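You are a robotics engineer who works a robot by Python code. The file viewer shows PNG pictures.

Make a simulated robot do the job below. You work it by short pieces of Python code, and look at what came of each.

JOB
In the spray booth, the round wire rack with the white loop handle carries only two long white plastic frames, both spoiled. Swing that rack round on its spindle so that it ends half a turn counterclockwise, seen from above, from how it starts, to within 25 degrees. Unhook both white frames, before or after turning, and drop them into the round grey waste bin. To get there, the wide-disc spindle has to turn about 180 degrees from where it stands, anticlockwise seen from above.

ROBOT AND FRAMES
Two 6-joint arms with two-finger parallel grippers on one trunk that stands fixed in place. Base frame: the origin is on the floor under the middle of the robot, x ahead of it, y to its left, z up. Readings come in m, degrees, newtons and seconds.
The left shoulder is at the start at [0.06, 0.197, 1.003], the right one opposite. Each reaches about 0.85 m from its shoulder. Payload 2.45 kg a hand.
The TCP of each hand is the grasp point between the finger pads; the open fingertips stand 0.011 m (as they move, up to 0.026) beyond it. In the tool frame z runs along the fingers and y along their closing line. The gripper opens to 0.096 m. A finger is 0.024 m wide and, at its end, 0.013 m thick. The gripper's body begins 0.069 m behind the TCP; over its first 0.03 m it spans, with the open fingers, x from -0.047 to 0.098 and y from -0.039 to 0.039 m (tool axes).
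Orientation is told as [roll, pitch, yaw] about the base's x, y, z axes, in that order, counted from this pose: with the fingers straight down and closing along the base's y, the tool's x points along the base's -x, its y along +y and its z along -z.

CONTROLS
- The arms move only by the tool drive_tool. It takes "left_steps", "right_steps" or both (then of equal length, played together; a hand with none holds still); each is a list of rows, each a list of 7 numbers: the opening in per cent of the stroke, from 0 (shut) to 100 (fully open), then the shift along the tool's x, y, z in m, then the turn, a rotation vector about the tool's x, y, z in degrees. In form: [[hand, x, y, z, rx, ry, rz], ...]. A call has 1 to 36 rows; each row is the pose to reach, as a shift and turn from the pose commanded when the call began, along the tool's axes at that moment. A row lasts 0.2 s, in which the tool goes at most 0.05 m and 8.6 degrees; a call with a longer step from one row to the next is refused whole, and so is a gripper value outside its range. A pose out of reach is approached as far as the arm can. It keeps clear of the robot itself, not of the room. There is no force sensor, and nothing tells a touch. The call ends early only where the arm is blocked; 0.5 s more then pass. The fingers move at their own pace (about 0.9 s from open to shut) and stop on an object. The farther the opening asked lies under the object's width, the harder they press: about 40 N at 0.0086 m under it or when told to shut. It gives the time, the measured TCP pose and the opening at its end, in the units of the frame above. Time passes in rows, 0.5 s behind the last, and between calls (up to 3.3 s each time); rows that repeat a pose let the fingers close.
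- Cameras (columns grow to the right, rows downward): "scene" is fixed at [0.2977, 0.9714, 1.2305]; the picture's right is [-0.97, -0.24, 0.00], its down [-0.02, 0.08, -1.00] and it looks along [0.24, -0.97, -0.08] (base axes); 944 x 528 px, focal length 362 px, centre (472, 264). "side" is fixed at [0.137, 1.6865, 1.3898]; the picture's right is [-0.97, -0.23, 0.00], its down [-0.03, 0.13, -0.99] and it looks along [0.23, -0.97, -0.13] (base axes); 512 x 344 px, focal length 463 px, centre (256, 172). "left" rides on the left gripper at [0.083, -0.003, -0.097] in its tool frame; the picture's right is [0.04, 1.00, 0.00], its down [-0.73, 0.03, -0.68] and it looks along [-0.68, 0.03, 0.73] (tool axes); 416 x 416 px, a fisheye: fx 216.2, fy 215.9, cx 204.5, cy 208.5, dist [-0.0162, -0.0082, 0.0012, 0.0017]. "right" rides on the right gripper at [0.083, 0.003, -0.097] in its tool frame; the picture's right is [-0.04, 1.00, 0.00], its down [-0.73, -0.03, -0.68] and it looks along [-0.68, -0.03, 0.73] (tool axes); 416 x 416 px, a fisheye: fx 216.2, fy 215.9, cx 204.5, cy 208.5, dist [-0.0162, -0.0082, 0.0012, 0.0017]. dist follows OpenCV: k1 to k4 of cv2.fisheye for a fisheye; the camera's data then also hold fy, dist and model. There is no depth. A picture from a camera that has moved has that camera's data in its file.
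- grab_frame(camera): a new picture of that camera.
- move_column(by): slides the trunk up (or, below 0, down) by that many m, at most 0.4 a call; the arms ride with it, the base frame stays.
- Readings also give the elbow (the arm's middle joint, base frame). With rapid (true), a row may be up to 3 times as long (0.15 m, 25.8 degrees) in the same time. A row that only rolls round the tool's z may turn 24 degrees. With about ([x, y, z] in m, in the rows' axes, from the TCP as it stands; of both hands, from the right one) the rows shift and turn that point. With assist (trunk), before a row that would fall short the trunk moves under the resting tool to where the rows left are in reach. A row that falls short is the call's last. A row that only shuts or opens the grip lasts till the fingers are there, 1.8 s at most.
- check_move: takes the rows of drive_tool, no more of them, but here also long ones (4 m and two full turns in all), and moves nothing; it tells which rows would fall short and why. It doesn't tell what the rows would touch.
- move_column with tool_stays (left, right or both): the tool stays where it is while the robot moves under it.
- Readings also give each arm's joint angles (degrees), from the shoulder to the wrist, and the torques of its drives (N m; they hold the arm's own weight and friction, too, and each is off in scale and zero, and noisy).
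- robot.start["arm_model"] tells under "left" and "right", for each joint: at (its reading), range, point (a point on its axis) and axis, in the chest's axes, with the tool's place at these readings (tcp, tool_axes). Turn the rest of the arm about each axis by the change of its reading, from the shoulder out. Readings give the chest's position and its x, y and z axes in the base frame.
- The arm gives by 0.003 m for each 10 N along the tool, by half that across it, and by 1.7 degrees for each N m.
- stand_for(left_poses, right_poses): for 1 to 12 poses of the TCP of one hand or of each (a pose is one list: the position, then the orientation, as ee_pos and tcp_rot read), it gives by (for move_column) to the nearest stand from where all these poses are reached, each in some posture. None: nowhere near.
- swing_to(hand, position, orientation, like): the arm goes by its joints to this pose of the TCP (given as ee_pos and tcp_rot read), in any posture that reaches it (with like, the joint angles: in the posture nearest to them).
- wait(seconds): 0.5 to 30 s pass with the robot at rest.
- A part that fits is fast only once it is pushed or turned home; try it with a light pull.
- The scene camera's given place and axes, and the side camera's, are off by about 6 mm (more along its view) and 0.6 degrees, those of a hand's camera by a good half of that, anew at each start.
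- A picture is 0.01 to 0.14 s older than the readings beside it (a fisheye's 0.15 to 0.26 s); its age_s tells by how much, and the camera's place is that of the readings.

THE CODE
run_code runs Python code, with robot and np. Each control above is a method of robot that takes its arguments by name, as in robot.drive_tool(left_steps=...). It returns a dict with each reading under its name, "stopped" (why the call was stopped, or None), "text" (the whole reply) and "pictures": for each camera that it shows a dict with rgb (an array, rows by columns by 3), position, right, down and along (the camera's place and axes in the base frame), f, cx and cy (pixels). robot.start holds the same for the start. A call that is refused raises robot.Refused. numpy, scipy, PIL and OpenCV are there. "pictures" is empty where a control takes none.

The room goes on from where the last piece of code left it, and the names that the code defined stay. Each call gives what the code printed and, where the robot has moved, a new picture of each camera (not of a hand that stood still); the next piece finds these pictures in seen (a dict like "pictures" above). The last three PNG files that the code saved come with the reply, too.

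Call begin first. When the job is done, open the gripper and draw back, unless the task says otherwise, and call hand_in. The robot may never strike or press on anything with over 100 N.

Request:
begin()

```text
The code runs in /workdir/runs/start0.
time: 0.0
left_ee_pos: [0.4157, 0.1968, 1.2417]
left_tcp_rot: [0.0, 0.0, 0.0]
left_width: 0.0959
left_joint angles: [-24.1, 16.2, 0.0, 55.7, -20.2, 115.1, 16.6]
left_joint torques: [-4.05, -5.75, -0.03, -5.48, -0.01, -0.01, 0.02]
left_elbow: [0.1771, 0.2552, 1.3125]
right_ee_pos: [0.5228, -0.1969, 1.0805]
right_tcp_rot: [-0.1, 0.0, 0.0]
right_width: 0.0961
right_joint angles: [-12.5, 27.8, 0.0, 68.8, -19.6, 88.1, 14.0]
right_joint torques: [-6.91, -12.64, -0.26, -7.0, 0.2, 0.12, -0.04]
right_elbow: [0.2407, -0.2537, 1.2795]
trunk travel left (down, up): [-0.478, 0.112]
chest position: [0.0012, -0.0, 1.0027]
chest axes: [[1.0, 0.0, -0.0006], [0.0, 1.0, 0.0], [0.0006, 0.0, 1.0]]
at 0 s; pictures: scene, right, left, side
```

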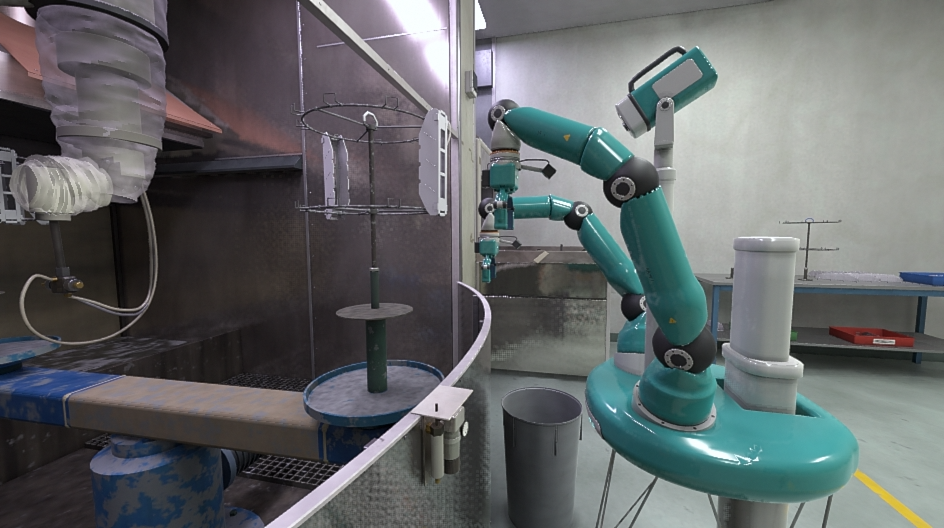

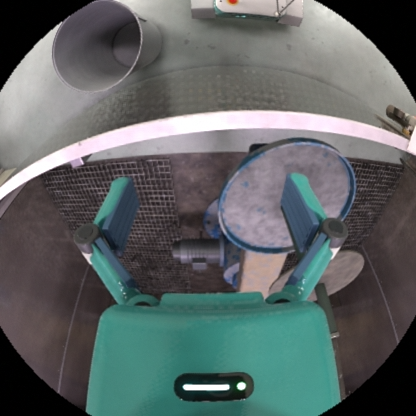

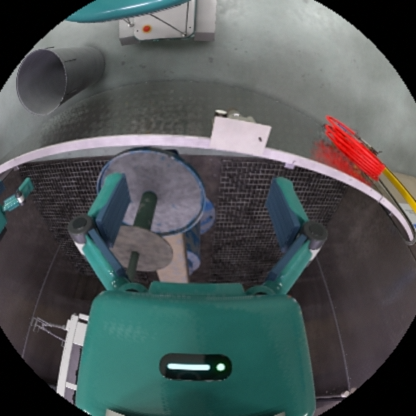

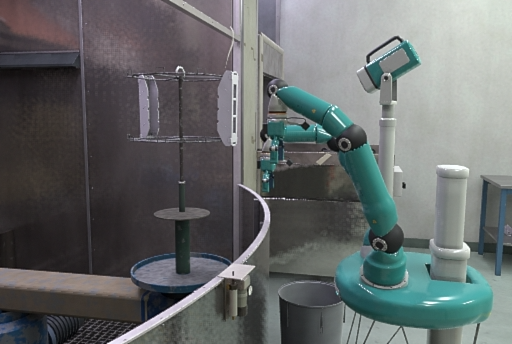

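```python
from PIL import Image
import cv2, os
print(robot.start.keys())
print(robot.start['arm_model'])
P=robot.start['pictures']
for k,v in P.items():
    print(k,{a:(b if a!='rgb' else b.shape) for a,b in v.items()})
def crop(pic,box,s,name):
    im=Image.fromarray(pic['rgb']).crop(box)
    im=im.resize((im.width*s,im.height*s),Image.BICUBIC)
    im.save(name)
crop(P['scene'],(280,80,480,260),5,'a.png')
crop(P['side'],(110,50,270,170),6,'b.png')
crop(P['scene'],(280,240,600,528),3,'c.png')
print(os.listdir('.'))
```

```text
dict_keys(['stopped', 'text', 'time', 'left_ee_pos', 'left_tcp_rot', 'left_width', 'left_joint angles', 'left_joint torques', 'left_elbow', 'right_ee_pos', 'right_tcp_rot', 'right_width', 'right_joint angles', 'right_joint torques', 'right_elbow', 'trunk travel left (down, up)', 'chest position', 'chest axes', 'pictures', 'arm_model'])
{'left': {'at': [-24.1, 16.22, 0.0, 55.68, -20.22, 115.09, 16.56], 'range': [[-129.0, 129.0], [-84.0, 118.0], [0.0, 0.0], [2.0, 147.0], [-164.0, 164.0], [-115.0, 115.0], [-172.0, 172.0]], 'point': [[0.0595, 0.143, -0.147], [0.0594, 0.1972, 0.0015], [0.085, 0.2195, 0.0961], [0.1757, 0.2551, 0.3121], [0.2448, 0.2473, 0.3811], [0.413, 0.1973, 0.4636], [0.4131, 0.1973, 0.3936]], 'axis': [[-0.0005, 0.3429, 0.9394], [0.4085, 0.8575, -0.3128], [0.0, 0.0, 0.0], [0.4085, 0.8575, -0.3128], [-0.8674, 0.258, -0.4255], [0.2851, 0.9585, 0.0], [-0.0014, 0.0004, 1.0]], 'slides': [False, False, False, False, False, False, False], 'tcp': [0.4133, 0.1972, 0.242], 'tool_axes': [[-1.0, 0.0001, -0.0014], [0.0001, 1.0, -0.0004], [0.0014, -0.0004, -1.0]]}, 'right': {'at': [-12.53, 27.75, 0.0, 68.83, -19.56, 88.06, 14.0], 'range': [[-129.0, 129.0], [-84.0, 118.0], [0.0, 0.0], [2.0, 147.0], [-164.0, 164.0], [-115.0, 115.0], [-172.0, 172.0]],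 'point': [[0.0595, -0.143, -0.147], [0.0594, -0.1972, 0.0015], [0.105, -0.2181, 0.0885], [0.2421, -0.2549, 0.2784], [0.3346, -0.2441, 0.3088], [0.5226, -0.1973, 0.3023], [0.5227, -0.1972, 0.2323]], 'axis': [[0.0005, 0.3429, -0.9394], [-0.2172, 0.917, 0.3346], [0.0, 0.0, 0.0], [-0.2172, 0.917, 0.3346], [0.9698, 0.2418, -0.0332], [-0.2419, 0.9703, 0.0001], [0.0007, 0.0002, -1.0]], 'slides': [False, False, False, False, False, False, False], 'tcp': [0.5228, -0.1972, 0.0807], 'tool_axes': [[-1.0, 0.0, -0.0007], [0.0, 1.0, 0.0002], [0.0007, 0.0002, -1.0]]}}
scene {'position': array([0.2977, 0.9714, 1.2305]), 'right': array([-0.9697, -0.2442,  0.    ]), 'down': array([-0.0199,  0.0791, -0.9967]), 'along': array([ 0.2434, -0.9665, -0.0815]), 'f': 362.2, 'cx': 472.0, 'cy': 264.0, 'age_s': 0.049, 'rgb': (528, 944, 3)}
right {'position': array([ 0.44  , -0.1937,  1.1758]), 'right': array([ 0.041 ,  0.9992, -0.0012]), 'down': array([ 0.7329, -0.0293,  0.6797]), 'along': array([ 0.6791, -0.0287, -0.7335]), 'f': 216.2, 'cx': 204.5, 'cy': 208.5, 'fy': 215.9, 'dist': array([-0.0162, -0.0082,  0.0012,  0.0017]), 'model': 'fisheye', 'age_s': 0.228, 'rgb': (416, 416, 3)}
left {'position': array([0.3316, 0.1942, 1.3376]), 'right': array([-0.0402,  0.9992, -0.002 ]), 'down': array([0.7334, 0.0309, 0.6792]), 'along': array([ 0.6786,  0.0259, -0.734 ]), 'f': 216.2, 'cx': 204.5, 'cy': 208.5, 'fy': 215.9, 'dist': array([-0.0162, -0.0082,  0.0012,  0.0017]), 'model': 'fisheye', 'age_s': 0.217, 'rgb': (416, 416, 3)}
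side {'position': array([0.137 , 1.6865, 1.3898]), 'right': array([-0.9734, -0.2292,  0.    ]), 'down': array([-0.0296,  0.1257, -0.9916]), 'along': array([ 0.2273, -0.9652, -0.1292]), 'f': 463.4, 'cx': 256.0, 'cy': 172.0, 'age_s': 0.05, 'rgb': (344, 512, 3)}
['now.json', '.link', '.new', 'a.png', '.mark', 'c.png', '.shown', 'printed.txt', 'pics', 'b.png']
at 0 s; pictures: a.png, b.png, c.png
```

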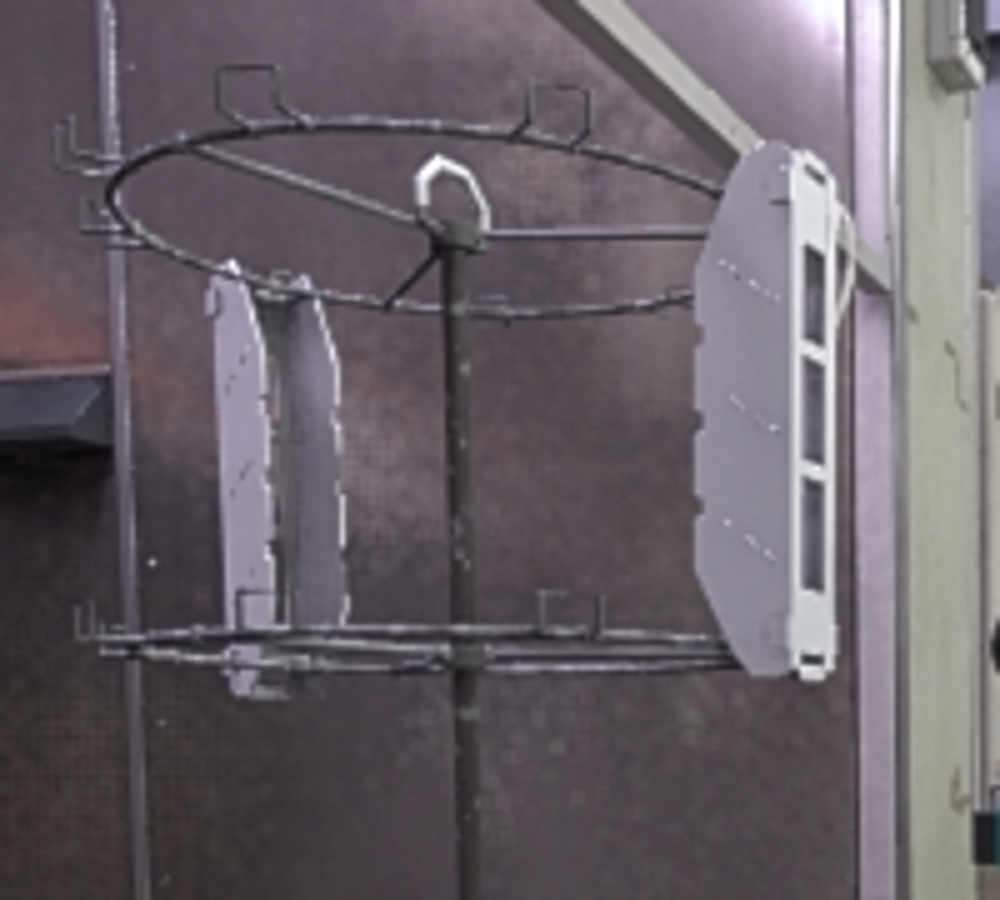

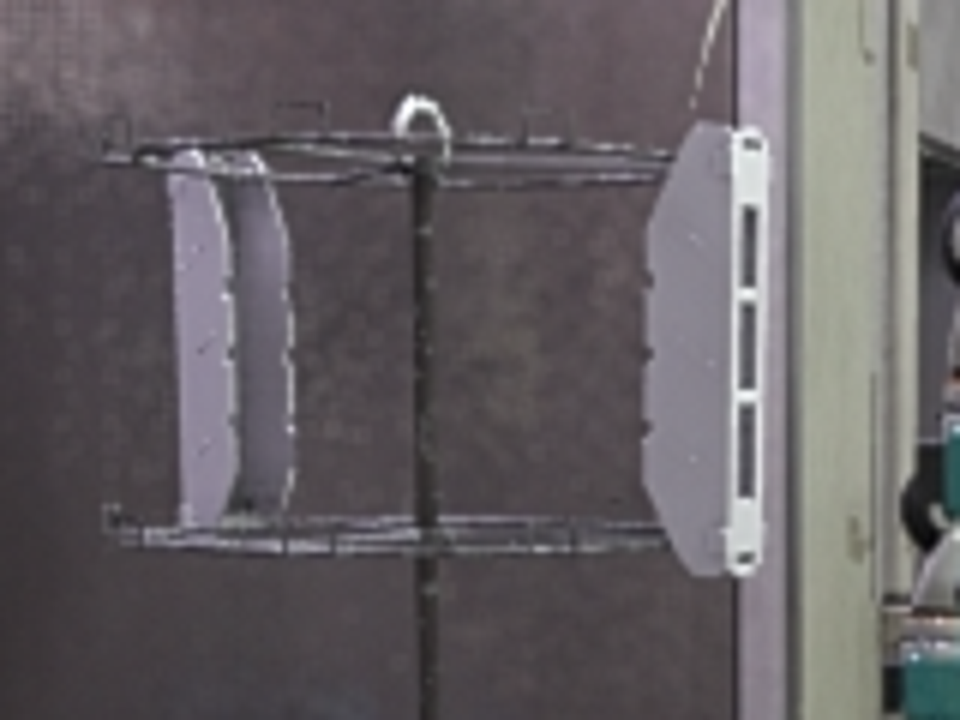

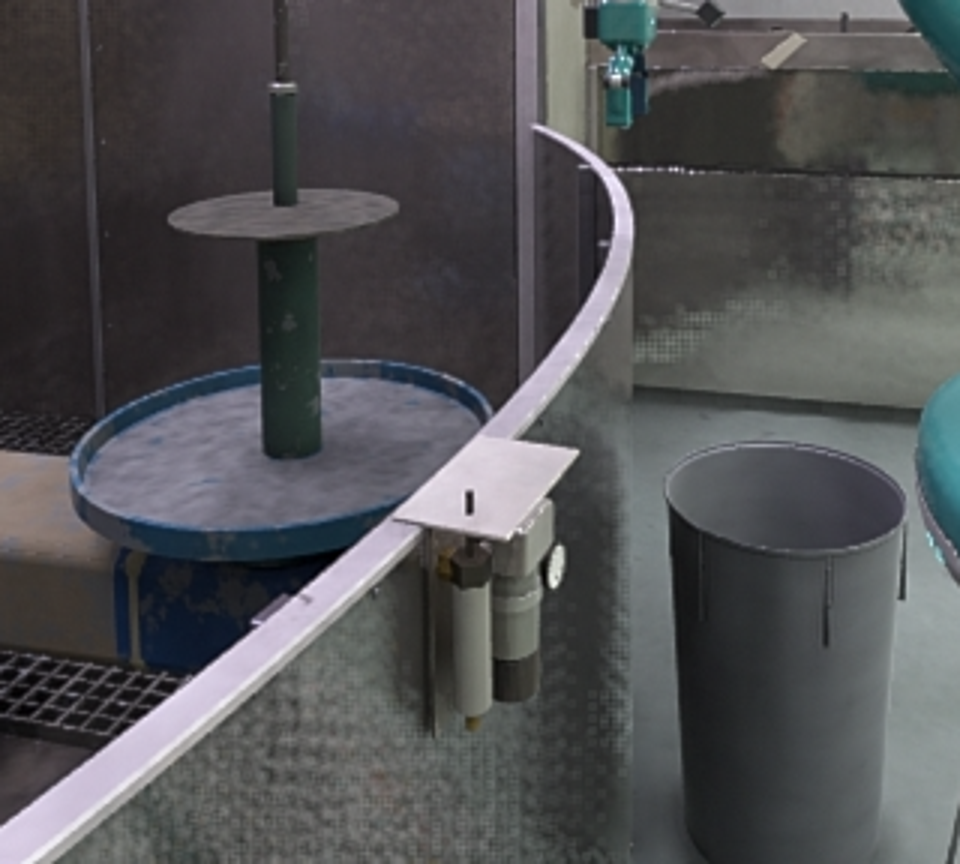

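```python
from scipy.spatial.transform import Rotation as Rot
from scipy.optimize import least_squares
from PIL import ImageDraw
R0=np.diag([-1.,1,-1])
def rpy2R(r): return Rot.from_euler('xyz',r,degrees=True).as_matrix()@R0
def R2rpy(R): return Rot.from_matrix(R@R0.T).as_euler('xyz',degrees=True)
def camR(p):
    M=np.array([p['right'],p['down'],p['along']],float).T
    u,s,vt=np.linalg.svd(M); return u@vt
def ray(p,u,v):
    R=camR(p)
    if p.get('model')=='fisheye':
        x=(u-p['cx'])/p['f'];y=(v-p['cy'])/p['fy']; td=np.hypot(x,y); t=td;k=p['dist']
        for i in range(20):
            t=td/(1+k[0]*t**2+k[1]*t**4+k[2]*t**6+k[3]*t**8)
        d=np.array([x/td*np.sin(t),y/td*np.sin(t),np.cos(t)]) if td>0 else np.array([0,0,1.])
    else:
        d=np.array([(u-p['cx'])/p['f'],(v-p['cy'])/p['f'],1]);d/=np.linalg.norm(d)
    return np.array(p['position'],float),R@d
def proj(p,X):
    X=np.atleast_2d(X)
    c=(X-p['position'])@camR(p)
    if p.get('model')=='fisheye':
        r=np.hypot(c[:,0],c[:,1])+1e-12;t=np.arctan2(r,c[:,2]);k=p['dist']
        td=t*(1+k[0]*t**2+k[1]*t**4+k[2]*t**6+k[3]*t**8)
        return np.c_[p['cx']+p['f']*td*c[:,0]/r,p['cy']+p['fy']*td*c[:,1]/r]
    return np.c_[p['cx']+p['f']*c[:,0]/c[:,2],p['cy']+p['f']*c[:,1]/c[:,2]]
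def tri(obs,verbose=True):
    A=np.zeros((3,3));b=np.zeros(3)
    for p,u,v in obs:
        o,d=ray(p,u,v);M=np.eye(3)-np.outer(d,d);A+=M;b+=M@o
    X=np.linalg.solve(A,b)
    r=least_squares(lambda X:np.concatenate([proj(p,X)[0]-[u,v] for p,u,v in obs]),X)
    if verbose: print(r.x.round(4),'res',r.fun.round(1))
    return r.x
def onz(p,u,v,z):
    o,d=ray(p,u,v);return o+d*(z-o[2])/d[2]
def crop(pic,box,s,name=None,grid=10,marks=None,gamma=1.0):
    a=pic['rgb']
    if gamma!=1: a=(255*(a/255.)**gamma).astype(np.uint8)
    im=Image.fromarray(a).crop(box)
    im=im.resize((int(im.width*s),int(im.height*s)),Image.BICUBIC)
    d=ImageDraw.Draw(im)
    if grid:
        for x in range((box[0]//grid+1)*grid,box[2],grid):
            X=(x+.5-box[0])*s; d.line([(X,0),(X,6)],fill='yellow'); 
            if (x//grid)%2==0: d.text((X-8,7),str(x),fill='yellow')
        for y in range((box[1]//grid+1)*grid,box[3],grid):
            Y=(y+.5-box[1])*s; d.line([(0,Y),(6,Y)],fill='yellow'); 
            if (y//grid)%2==0: d.text((8,Y-5),str(y),fill='yellow')
    if marks is not None:
        for m in marks:
            uv=proj(pic,m)
            for u,v in uv:
                X=(u+.5-box[0])*s;Y=(v+.5-box[1])*s
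                d.ellipse([X-1.5,Y-1.5,X+1.5,Y+1.5],fill='red')
    if name: im.save(name)
    return im
P0=P
crop(P['left'],(0,0,416,416),2.5,'a.png',20)
crop(P['right'],(0,0,416,416),2.5,'b.png',20)
print('disc');tri([(P['scene'],374.5,311.5),(P['side'],182,214),(P['left'],141,248)])
print('col base');tri([(P['scene'],377,389),(P['side'],182.5,272),(P['left'],150,197)])
print('bin rim');tri([(P['scene'],542,405),(P['side'],312,295),(P['left'],41,81),(P['right'],97,45)])
print('loop');tri([(P['scene'],370.5,120),(P['side'],180.5,71)])
```

```text
disc
[0.8183 0.0366 0.9976] res [ 2.   3.5  0.6 -0.4  0.2  3.9]
col base
[0.8292 0.0177 0.7602] res [ 1.1  2.3  0.5 -1.3  0.   2.4]
bin rim
[ 0.3688 -0.5212  0.5057] res [ 0.5  2.8  0.5 -3.6  1.2  0.5 -0.5  0.4]
loop
[0.8024 0.0721 1.5355] res [ 0.4 -0.3 -0.6  0.4]
at 0 s; pictures: a.png, b.png
```

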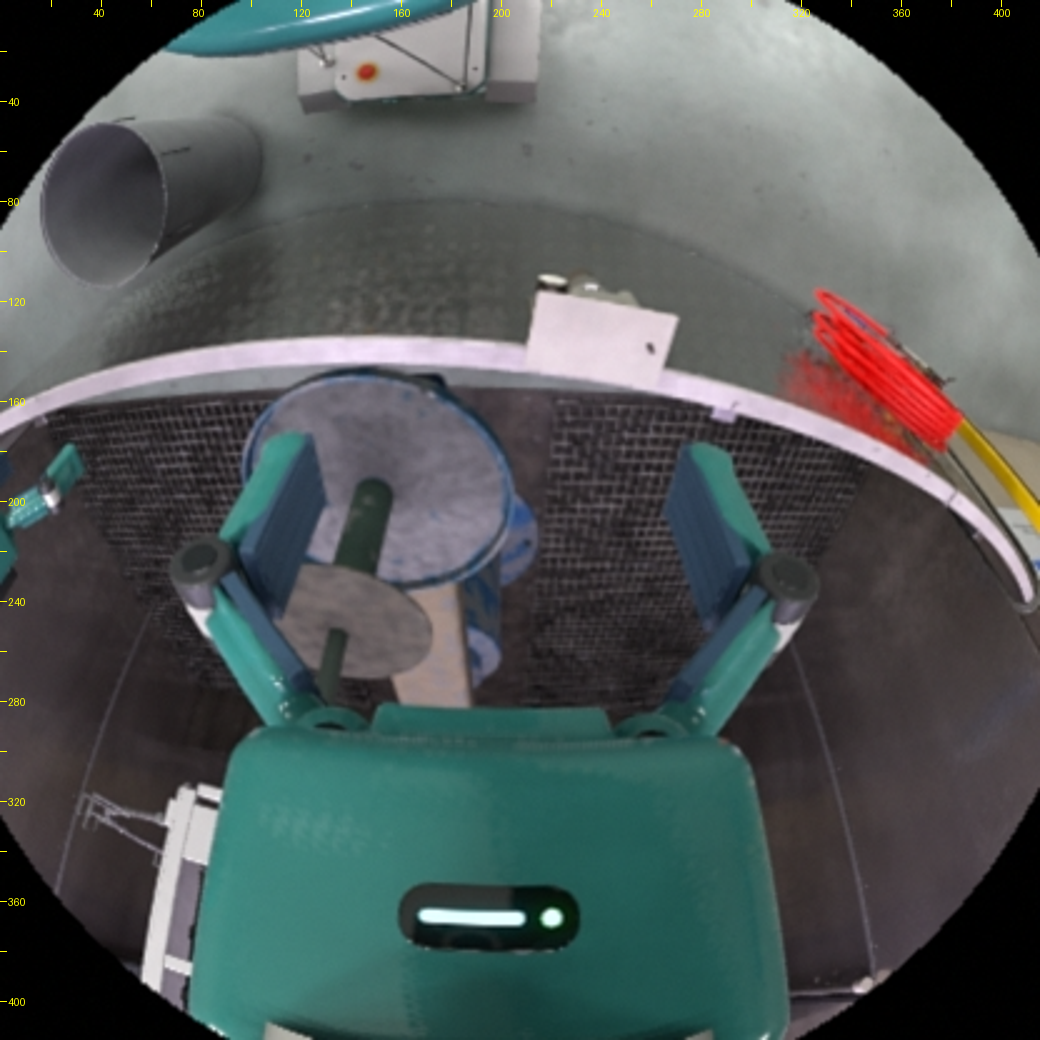

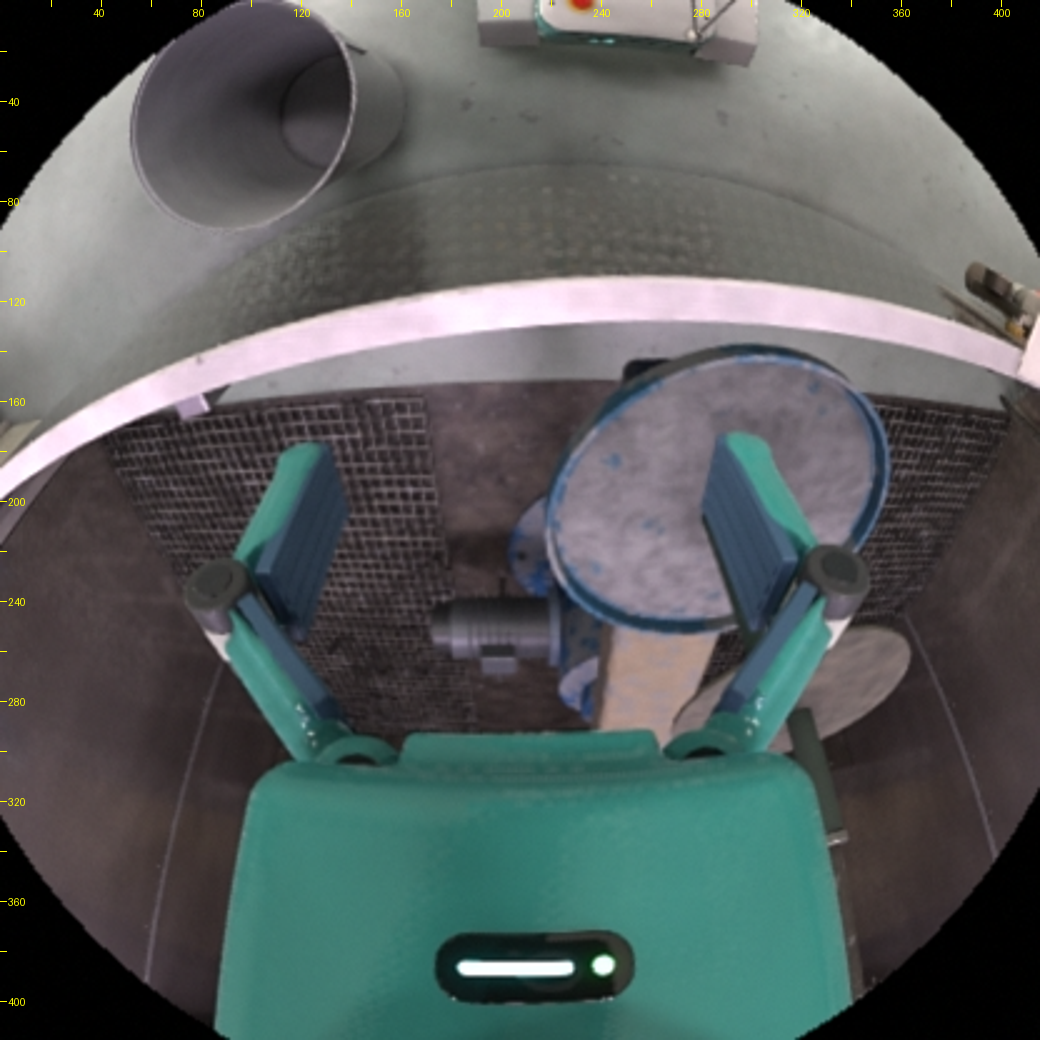

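```python
AM=robot.start['arm_model']
def fk(side,q,chest=np.array([0.0012,0,1.0027]),pts=False):
    m=AM[side];R=np.eye(3);t=np.zeros(3);J=[]
    for i in range(7):
        a=np.array(m['axis'][i]);p=np.array(m['point'][i])
        J.append(R@p+t+chest)
        if np.linalg.norm(a)<.5: continue
        Ri=Rot.from_rotvec(a/np.linalg.norm(a)*np.radians(q[i]-m['at'][i])).as_matrix()
        t=t+R@(p-Ri@p);R=R@Ri
    p=R@np.array(m['tcp'])+t+chest;Rt=R@np.array(m['tool_axes']).T
    return (p,Rt,np.array(J)) if pts else (p,Rt)
idx=[0,1,3,4,5,6]
def ik(side,p,R,q0,chest=np.array([0.0012,0,1.0027])):
    rg=np.array(AM[side]['range'])[idx]
    def f(x):
        q=np.zeros(7);q[idx]=x;pp,RR=fk(side,q,chest)
        return np.r_[pp-p,0.3*Rot.from_matrix(RR@R.T).as_rotvec()]
    x0=np.clip(np.array(q0,float)[idx],rg[:,0]+.01,rg[:,1]-.01)
    r=least_squares(f,x0,bounds=(rg[:,0],rg[:,1]),x_scale=50,max_nfev=60)
    q=np.zeros(7);q[idx]=r.x;return q,np.linalg.norm(r.fun)
def ikall(side,p,R,chest=np.array([0.0012,0,1.0027]),n=16):
    rg=np.array(AM[side]['range']);out=[];rs=np.random.RandomState(0)
    for i in range(n):
        q,e=ik(side,np.array(p),R,rs.uniform(rg[:,0],rg[:,1]),chest)
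        if e<1e-3 and not any(np.abs(q-o).max()<2 for o in out): out.append(q)
    return out
print(fk('left',robot.start['left_joint angles']))
print('frame A bottom');tri([(P['scene'],442.5,215.5),(P['side'],234,145.5),(P['left'],84,314)])
print('frame A top');tri([(P['scene'],442.5,110.5),(P['side'],234.5,71.5)])
print('frame B top');tri([(P['scene'],334,138),(P['side'],144,77)])
# ring estimate
C=np.array([0.82,0.03])
for nm,u,v in [('scene',301,119),('scene',371,127),('scene',372.5,211),('side',132,76),('side',180.5,78),('side',181,140)]:
    o,d=ray(P[nm],u,v); s=((C-o[:2])@d[:2])/(d[:2]@d[:2]); X=o+s*d; print(nm,X.round(3),np.linalg.norm(X[:2]-C).round(3))
for pit in [-90,-110]:
  for side,p in [('left',[0.5,0.15,1.40]),('right',[0.55,0.0,1.42])]:
    for roll in [0,180]:
        R=rpy2R([0,pit,0])@Rot.from_euler('z',roll,degrees=True).as_matrix()
        print(side,pit,roll,[q.round() .tolist() for q in ikall(side,p,R)])
```

```text
(array([0.41434369, 0.19720087, 1.24472649]), array([[-1.00000023e+00, -4.49711488e-04,  1.14257686e-03],
       [-4.49898552e-04,  9.99999770e-01, -6.53197401e-04],
       [-1.14224303e-03, -6.53850954e-04, -1.00000019e+00]]))
frame A bottom
[0.609  0.0381 1.2666] res [ 2.   5.4 -0.1 -0.3 -0.2  3.1]
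frame A top
[0.5838 0.1208 1.5264] res [ 0.4 -0.1 -0.6  0.1]
frame B top
[ 1.0042 -0.0521  1.5302] res [-0.6  0.5  0.8 -0.7]
scene [0.962 0.144 1.528] 0.182
scene [0.825 0.033 1.529] 0.006
scene [0.826 0.033 1.297] 0.007
side [0.973 0.112 1.519] 0.174
side [0.818 0.029 1.515] 0.002
side [0.821 0.03  1.283] 0.001
left -90 0 [[-40.0, -7.0, 0.0, 100.0, -94.0, 40.0, 75.0], [-40.0, -7.0, 0.0, 100.0, 86.0, -40.0, -105.0]]
left -90 180 [[-40.0, -7.0, 0.0, 100.0, -94.0, 40.0, -105.0], [-40.0, -7.0, 0.0, 100.0, 86.0, -40.0, 75.0]]
right -90 0 [[-51.0, 18.0, 0.0, 76.0, -93.0, 51.0, 75.0], [-51.0, 18.0, 0.0, 76.0, 87.0, -51.0, -105.0]]
right -90 180 [[-51.0, 18.0, 0.0, 76.0, -93.0, 51.0, -105.0], [-51.0, 18.0, 0.0, 76.0, 87.0, -51.0, 75.0]]
left -110 0 [[-34.0, -7.0, 0.0, 114.0, 37.0, -45.0, -59.0], [-34.0, -7.0, 0.0, 114.0, -143.0, 45.0, 122.0]]
left -110 180 [[-34.0, -7.0, 0.0, 114.0, -143.0, 45.0, -58.0], [-34.0, -7.0, 0.0, 114.0, 37.0, -45.0, 121.0]]
right -110 0 [[-47.0, 17.0, 0.0, 92.0, 48.0, -54.0, -70.0]]
right -110 180 [[-47.0, 17.0, 0.0, 92.0, -132.0, 54.0, -70.0], [-47.0, 17.0, 0.0, 92.0, 48.0, -54.0, 110.0]]
at 0 s; pictures: none, as the robot has not moved
```

```python
S={'last':robot.start}
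cmd={s:(np.array(robot.start[s+'_ee_pos']),rpy2R(robot.start[s+'_tcp_rot'])) for s in ['left','right']}
grip={'left':100,'right':100}
def pose(side):
    r=S['last'];return np.array(r[side+'_ee_pos']),rpy2R(r[side+'_tcp_rot'])
def chest(): return np.array(S['last']['chest position'])
def report(r,side):
    print(side,'t',r['time'],'pos',np.round(r[side+'_ee_pos'],4),'rot',r[side+'_tcp_rot'],'w',r[side+'_width'],'q',r[side+'_joint angles'],'tau',r[side+'_joint torques'],'chest z',r['chest position'][2],'stopped',r['stopped'])
def interp(p0,Ra,p1,Rb,dl=0.03,da=6):
    rv=Rot.from_matrix(Ra.T@Rb).as_rotvec()
    n=max(1,int(np.ceil(max(np.linalg.norm(p1-p0)/dl,np.degrees(np.linalg.norm(rv))/da))))
    return [(p0+(p1-p0)*k/n,Ra@Rot.from_rotvec(rv*k/n).as_matrix()) for k in range(1,n+1)]
def torows(base,poses,g):
    p0,Ra=base
    return [[float(g)]+(Ra.T@(p-p0)).tolist()+Rot.from_matrix(Ra.T@R).as_rotvec(degrees=True).tolist() for p,R in poses]
def simq(side,poses,q=None,ch=None,show=True):
    q=S['last'][side+'_joint angles'] if q is None else q
    ch=chest() if ch is None else ch
    out=[]
    for p,R in poses:
        q,e=ik(side,p,R,q,ch);out.append((q,e))
    if show:
        for i in sorted(set(list(range(0,len(out),max(1,len(out)//6)))+[len(out)-1])): print(i,out[i][0].round().tolist(),round(out[i][1],4))
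    return out
def follow(side,poses,g=None,quiet=False):
    if g is not None: grip[side]=g
    for i in range(0,len(poses),36):
        ch=poses[i:i+36]
        r=robot.drive_tool(**{side+'_steps':torows(cmd[side],ch,grip[side])})
        S['last']=r
        cmd[side]=ch[-1]
        pm,Rm=pose(side)
        err=np.linalg.norm(pm-ch[-1][0]);ea=np.degrees(Rot.from_matrix(Rm.T@ch[-1][1]).magnitude())
        if r['stopped'] or err>0.012:
            print('!!',r['text']); cmd[side]=(pm,Rm); return r
    if not quiet: report(r,side);print('  err',(pm-ch[-1][0]).round(4),round(ea,2))
    return r
def path(side,wps,dl=0.03,da=6):
    cur=cmd[side];out=[]
    for p,R in wps:
        p=cur[0] if p is None else np.array(p,float);R=cur[1] if R is None else R
        out+=interp(cur[0],cur[1],p,R,dl,da);cur=(p,R)
    return out
def move(side,p=None,R=None,g=None,dl=0.03,da=6,quiet=False):
    return follow(side,path(side,[(p,R)],dl,da),g,quiet)
def check(side,poses):
    k=max(1,int(np.ceil(len(poses)/35)));ps=poses[k-1::k]
    if len(poses)%k: ps=ps+[poses[-1]]
    r=robot.check_move(**{side+'_steps':torows(cmd[side],ps,grip[side])});print(r['text']);return r
def H(yaw,pitch=-90,roll=0): return rpy2R([0,pitch,yaw])@Rot.from_euler('z',roll,degrees=True).as_matrix()
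def grab(c):
    r=robot.grab_frame(camera=c);return r['pictures'][c]
ps=path('left',[([0.48,0.15,1.42],H(-30))])
simq('left',ps);check('left',ps)
```

```text
0 [-25.0, 14.0, 0.0, 57.0, -20.0, 110.0, 16.0] 0.0
2 [-27.0, 9.0, 0.0, 61.0, -21.0, 101.0, 14.0] 0.0
4 [-28.0, 4.0, 0.0, 65.0, -21.0, 91.0, 12.0] 0.0
6 [-29.0, -1.0, 0.0, 71.0, -20.0, 79.0, 10.0] 0.0
8 [-29.0, -5.0, 0.0, 76.0, -19.0, 66.0, 7.0] 0.0
10 [-27.0, -9.0, 0.0, 82.0, -16.0, 53.0, 2.0] 0.0
12 [-25.0, -11.0, 0.0, 87.0, -9.0, 39.0, -7.0] 0.0
14 [-22.0, -12.0, 0.0, 92.0, 8.0, 25.0, -25.0] 0.0
15 [-20.0, -12.0, 0.0, 93.0, 25.0, 20.0, -42.0] 0.0
every row is in reach
at 0 s; pictures: scene, side
```

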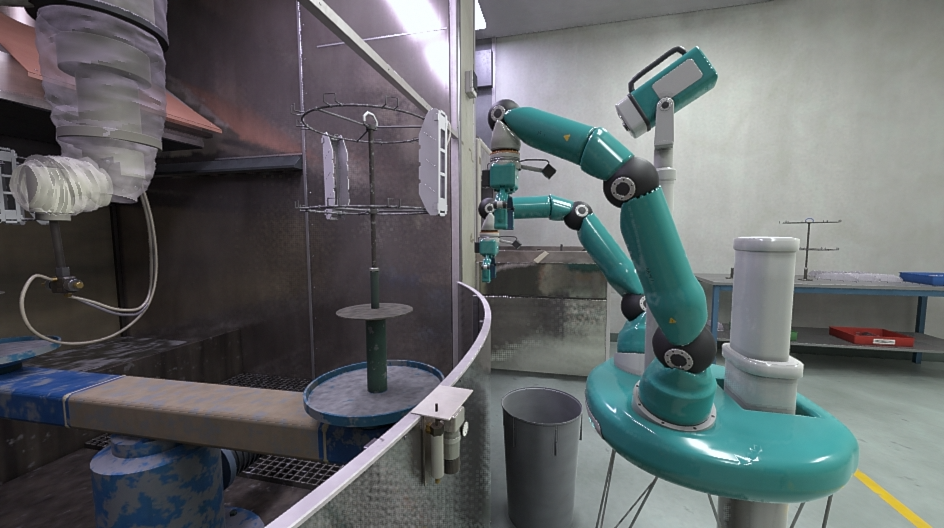

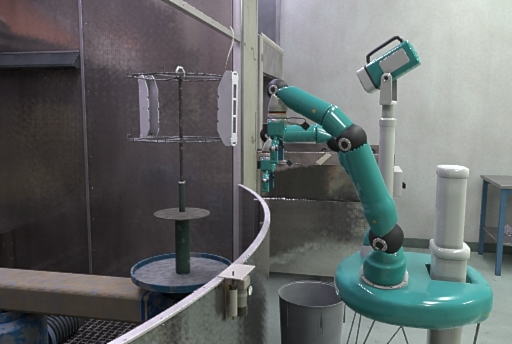

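```python
r=move('left',[0.49,0.15,1.40],H(-28,-85))
L1=grab('left')
def up(pic,name,s=2.5,box=(0,0,416,416),**k):
    return crop(pic,box,s,name,20,**k)
up(L1,'a.png')
```

```text
left t 4.3 pos [0.4883 0.1502 1.4025] rot [0.2, -85.0, -28.1] w 0.0959 q [-21.2, -10.6, 0.0, 92.0, 9.4, 22.8, -27.8] tau [-2.44, -2.14, -0.14, -7.68, 0.21, -1.16, 0.06] chest z 1.0027 stopped None
  err [-0.0017  0.0002  0.0025] 0.1
at 4 s; pictures: scene, left, side, a.png
```

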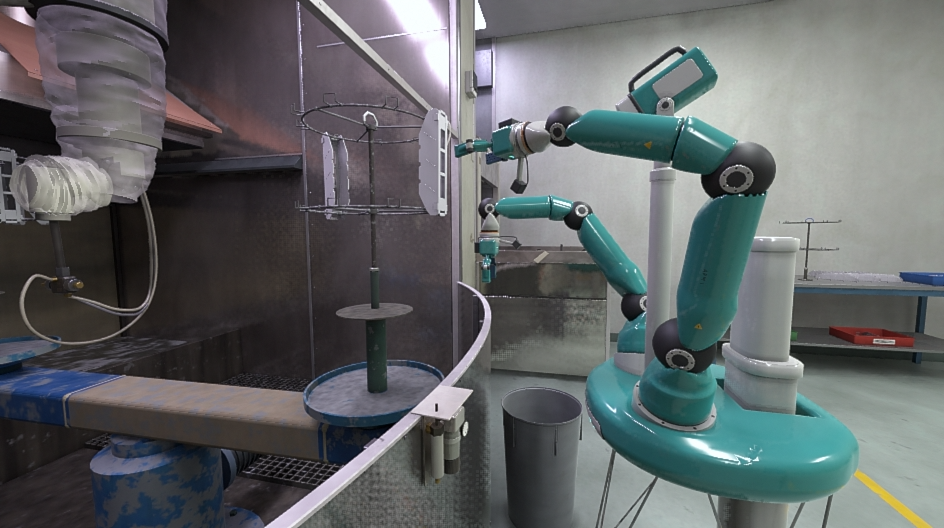

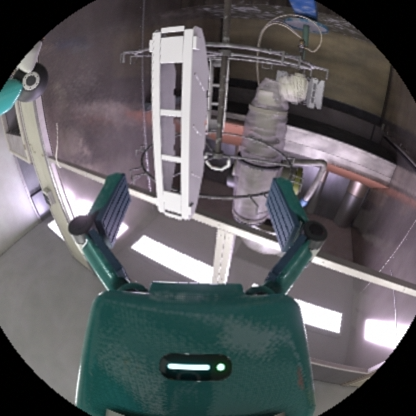

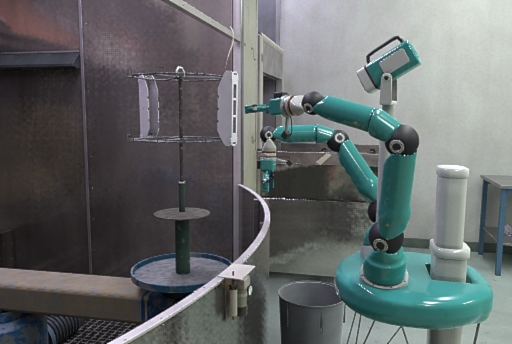

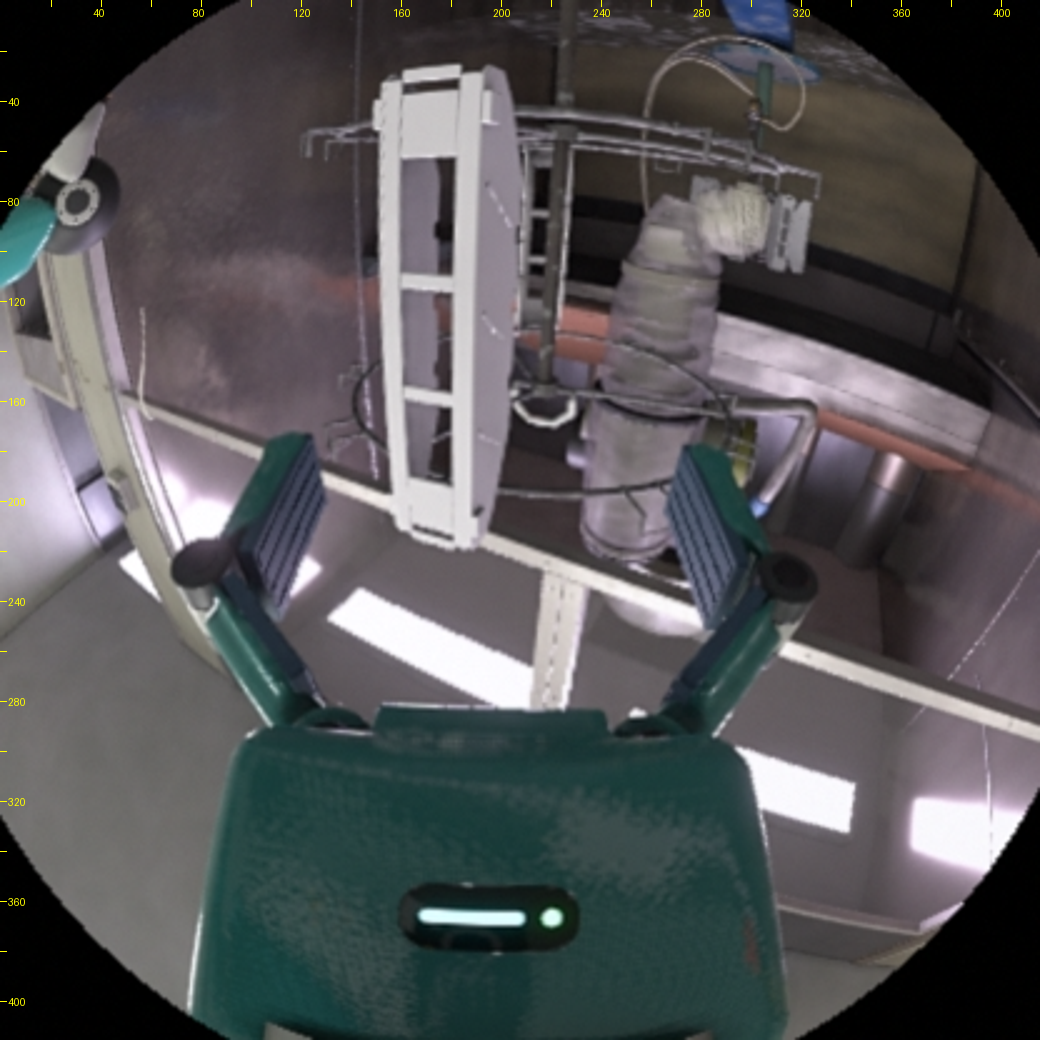

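```python
def rect(pic,target,fov=40,n=900,name=None,marks=None,gamma=1.0):
    o=np.array(pic['position']);a=np.array(target)-o;a/=np.linalg.norm(a)
    rt=np.cross(a,[0,0,1.]);rt/=np.linalg.norm(rt);dn=np.cross(a,rt)
    f=n/2/np.tan(np.radians(fov/2))
    U,V=np.meshgrid(np.arange(n),np.arange(n))
    D=a+((U-n/2)/f)[...,None]*rt+((V-n/2)/f)[...,None]*dn
    uv=proj(pic,o+D.reshape(-1,3)).reshape(n,n,2).astype(np.float32)
    im=cv2.remap(pic['rgb'],uv[...,0],uv[...,1],cv2.INTER_CUBIC)
    vp=dict(position=o,right=rt,down=dn,along=a,f=f,cx=n/2,cy=n/2,rgb=im)
    if name: crop(vp,(0,0,n,n),1,name,50,marks,gamma)
    return vp
r=move('left',[0.50,0.15,1.56],H(-28,-75))
L2=grab('left')
r=move('left',[0.50,0.06,1.56],H(-8,-75))
L3=grab('left')
v1=rect(L1,[0.64,0.05,1.39],65,name='a.png')
v2=rect(L2,[0.64,0.05,1.5],55,name='b.png')
v3=rect(L3,[0.64,0.05,1.5],55,name='c.png')
```

```text
!! time: 6.3
left_ee_pos: [0.4949, 0.1485, 1.525]
left_tcp_rot: [-0.3, -77.4, -27.8]
left_width: 0.0959
left_joint angles: [-30.7, 23.3, 0.0, 8.0, -7.6, 80.2, -14.6]
left_joint torques: [-3.63, -5.23, -0.17, -2.89, 0.39, -1.43, 0.01]
left_elbow: [0.2023, 0.2197, 1.3077]
left hand out of reach, approached as far as the arm can: row 5 (row 5: the arm is stretched; short by 0.011 m and 1.0 degrees)
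right_ee_pos: [0.5229, -0.1972, 1.0801]
right_tcp_rot: [-0.1, 0.0, 0.0]
right_width: 0.0961
right_joint angles: [-12.5, 27.8, 0.0, 68.8, -19.6, 88.1, 14.0]
right_joint torques: [-6.29, -12.75, 0.07, -6.81, 0.19, 0.11, -0.03]
right_elbow: [0.2407, -0.2537, 1.2795]
left joints allow a turn about the tool's z of: [150.0, -180.0]
trunk travel left (down, up): [-0.478, 0.112]
chest position: [0.0012, -0.0002, 1.0024]
chest axes: [[1.0, 0.0, -0.0006], [0.0, 1.0, 0.0002], [0.0006, -0.0002, 1.0]]
!! time: 7.0
left_ee_pos: [0.4949, 0.1397, 1.527]
left_tcp_rot: [-0.5, -77.3, -25.1]
left_width: 0.0959
left_joint angles: [-34.4, 22.3, 0.0, 11.7, -13.7, 77.4, -11.0]
left_joint torques: [-3.45, -4.8, -0.33, -3.33, 0.44, -1.36, -0.05]
left_elbow: [0.1915, 0.2157, 1.3153]
left hand out of reach, approached as far as the arm can: row 1 (row 1: the arm is stretched; short by 0.012 m and 3.0 degrees)
right_ee_pos: [0.5231, -0.197, 1.08]
right_tcp_rot: [-0.1, 0.1, 0.0]
right_width: 0.0961
right_joint angles: [-12.5, 27.8, 0.0, 68.6, -19.5, 88.2, 13.9]
right_joint torques: [-6.77, -12.32, -0.33, -6.67, 0.26, 0.14, 0.03]
right_elbow: [0.2446, -0.254, 1.2774]
left joints allow a turn about the tool's z of: [160.0, -180.0]
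trunk travel left (down, up): [-0.478, 0.112]
chest position: [0.0003, -0.0011, 1.0005]
chest axes: [[1.0, 0.0, -0.0006], [0.0, 1.0, 0.0], [0.0006, 0.0, 1.0]]
at 7 s; pictures: scene, left, side, a.png, b.png, c.png
```

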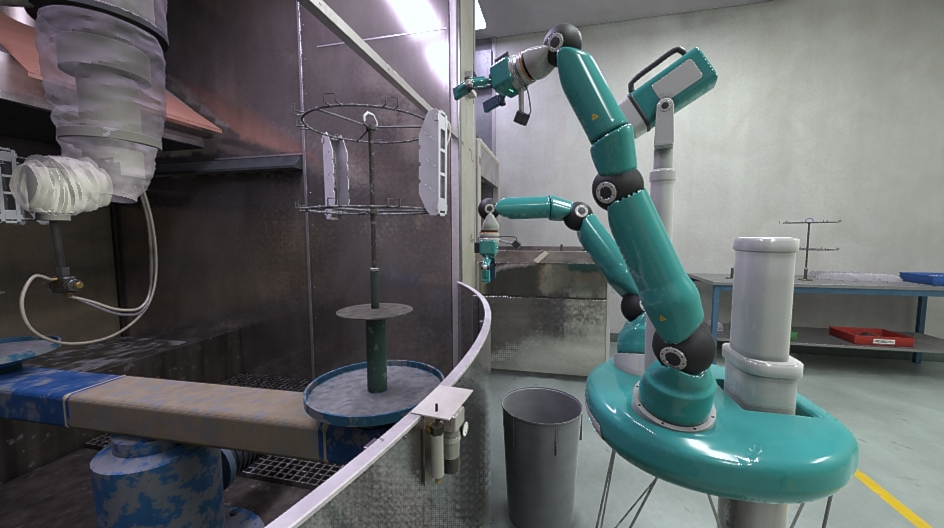

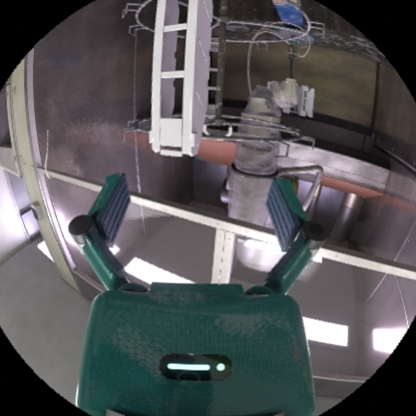

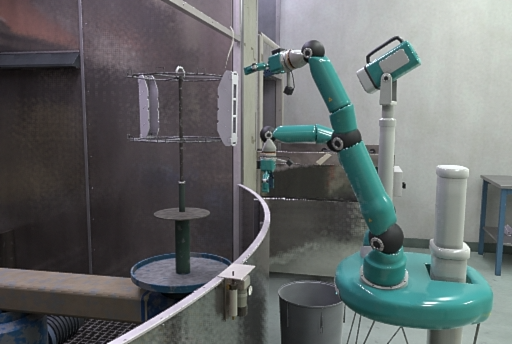

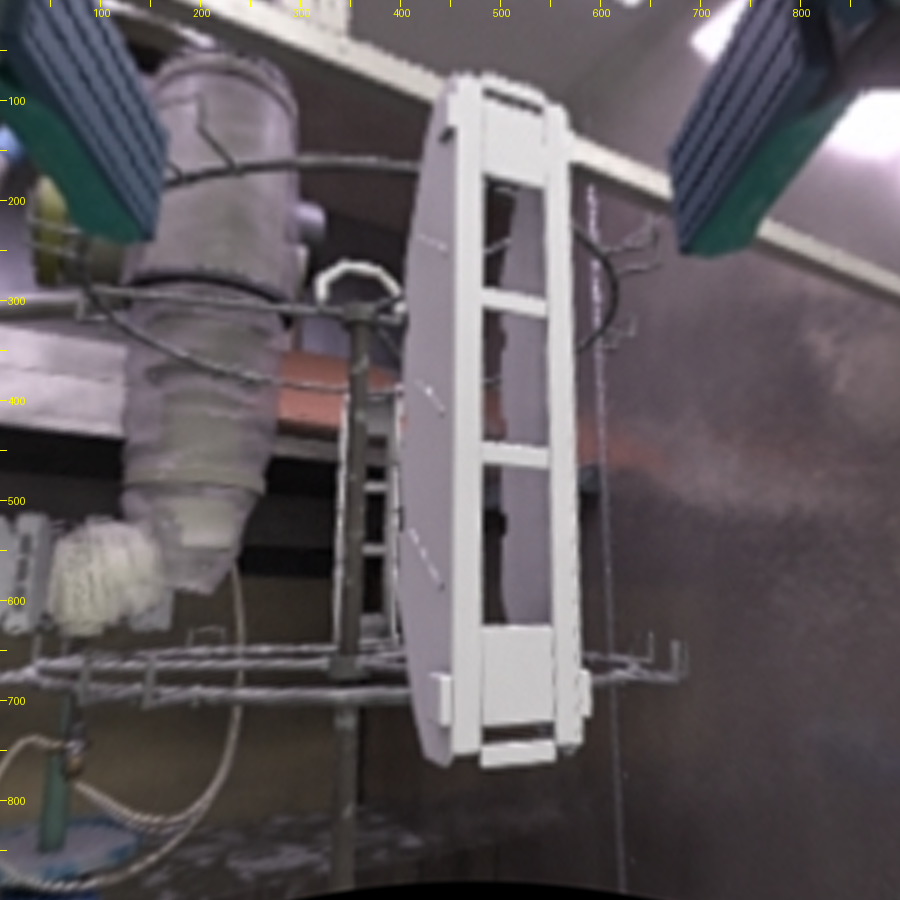

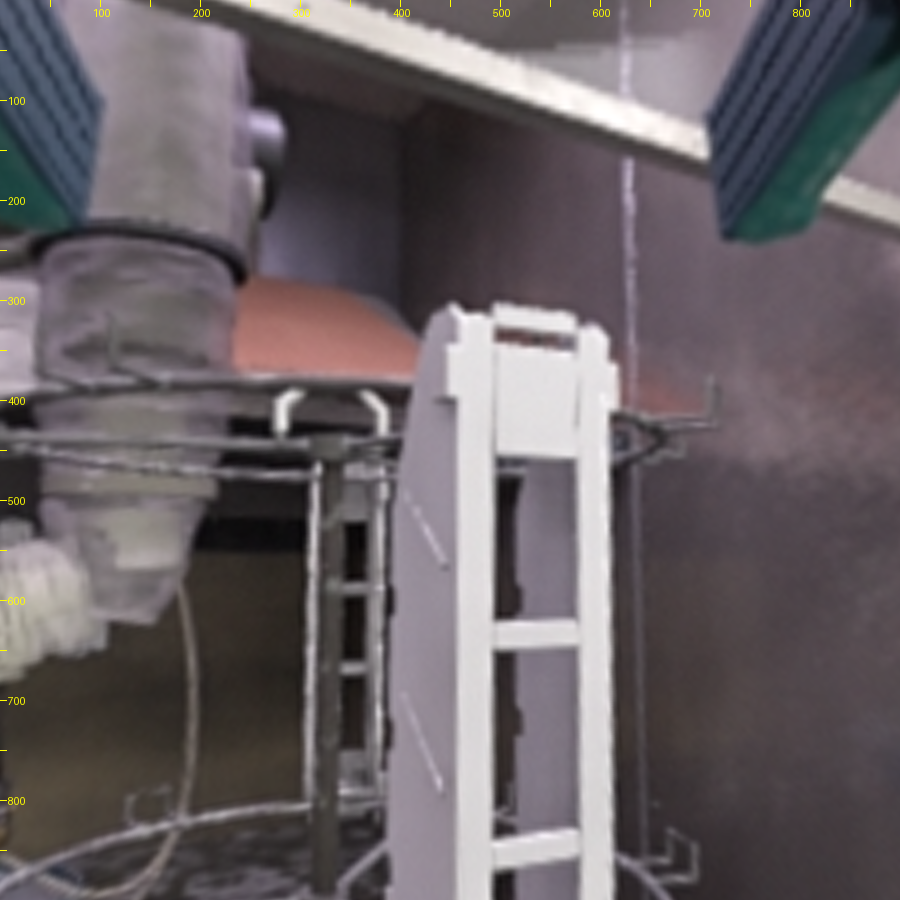

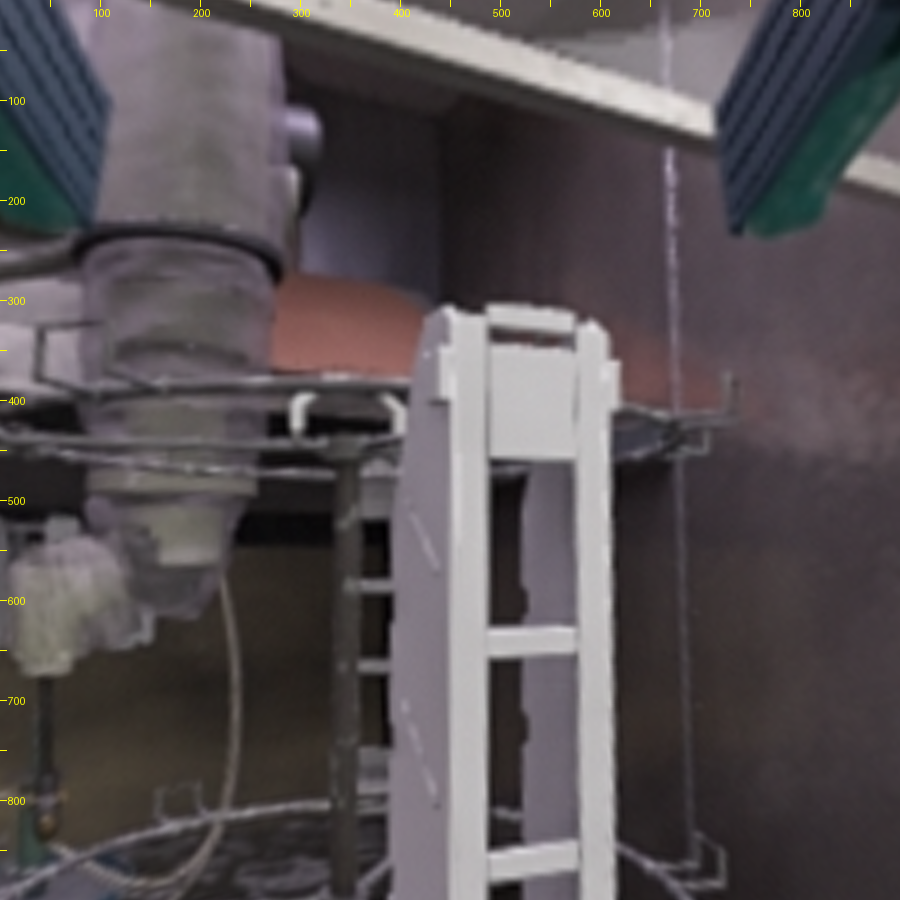

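```python
print('bar1 left top');a=tri([(v1,482,289),(v2,494,621),(v3,488,629)])
print('bar1 right top');b=tri([(v1,547,297),(v2,579,620),(v3,577,627)])
print('bar2 left top');c=tri([(v1,482,441),(v2,493,842),(v3,487,855)])
print('bar2 right top');d=tri([(v1,549,447),(v2,580,829),(v3,578,843)])
print('top plate bottom left');tri([(v1,483,166),(v2,495,455),(v3,490,460)])
print('top plate bottom right');tri([(v1,544,179),(v2,577,459),(v3,575,462)])
print('top bar tl');tri([(v1,485,74),(v2,495,303),(v3,488,305)])
print('hub');tri([(v1,361,313),(v2,328,442),(v3,347,446),(P['scene'],371,127)])
r=move('left',[0.46,0.15,1.42],H(-28,-85))
r=robot.move_column(by=0.1);S['last']=r;print(r['text'])
for s in cmd: cmd[s]=(cmd[s][0]+[0,0,0.1],cmd[s][1])
```

```text
bar1 left top
[0.6043 0.057  1.4457] res [ 0.3 -0.1 -0.4  1.5  0.2 -1.4]
bar1 right top
[0.597  0.0314 1.4456] res [-0.4 -0.1 -0.3  1.   0.5 -0.9]
bar2 left top
[0.6035 0.0582 1.3854] res [ 0.3 -0.  -0.1  1.1 -0.1 -1. ]
bar2 right top
[0.5992 0.0307 1.3856] res [ 0.2 -0.1 -0.6  1.3  0.5 -1.2]
top plate bottom left
[0.5964 0.0612 1.4927] res [ 0.3  0.2  1.   2.1 -1.2 -2.1]
top plate bottom right
[0.591  0.0359 1.4927] res [-0.2  0.   0.4  1.4 -0.2 -1.4]
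top bar tl
[0.6003 0.0584 1.5384] res [-2.5 -0.2  0.3  3.   1.4 -2.7]
hub
[0.8204 0.0159 1.5245] res [-2.6  2.4  1.7  1.3 -0.6 -3.7  4.5  3.3]
left t 8.7 pos [0.4616 0.1515 1.4207] rot [0.1, -85.2, -27.8] w 0.0959 q [-25.1, -13.6, 0.0, 91.0, -0.4, 26.6, -17.8] tau [-2.33, -1.2, -0.04, -7.46, 0.12, -1.3, 0.07] chest z 1.0031 stopped None
  err [0.0016 0.0015 0.0007] 0.36
time: 10.5
left_ee_pos: [0.4601, 0.1508, 1.5202]
left_tcp_rot: [0.0, -84.9, -27.9]
left_width: 0.0959
left_joint angles: [-25.2, -13.5, 0.0, 90.7, -0.9, 26.9, -17.4]
left_joint torques: [-2.4, -1.36, -0.3, -7.51, 0.11, -1.28, 0.07]
left_elbow: [0.0191, 0.3296, 1.4107]
right_ee_pos: [0.5246, -0.1983, 1.1789]
right_tcp_rot: [-0.1, 0.1, 0.0]
right_width: 0.0961
right_joint angles: [-12.5, 27.8, 0.0, 68.8, -19.6, 88.0, 14.0]
right_joint torques: [-7.29, -12.31, -0.12, -7.34, 0.31, 0.19, -0.07]
right_elbow: [0.2422, -0.2563, 1.3793]
trunk travel left (down, up): [-0.578, 0.012]
chest position: [0.0004, -0.0, 1.1018]
chest axes: [[1.0, 0.0, -0.0007], [0.0, 1.0, 0.0], [0.0007, 0.0, 1.0]]
at 10 s; pictures: scene, right, left, side
```

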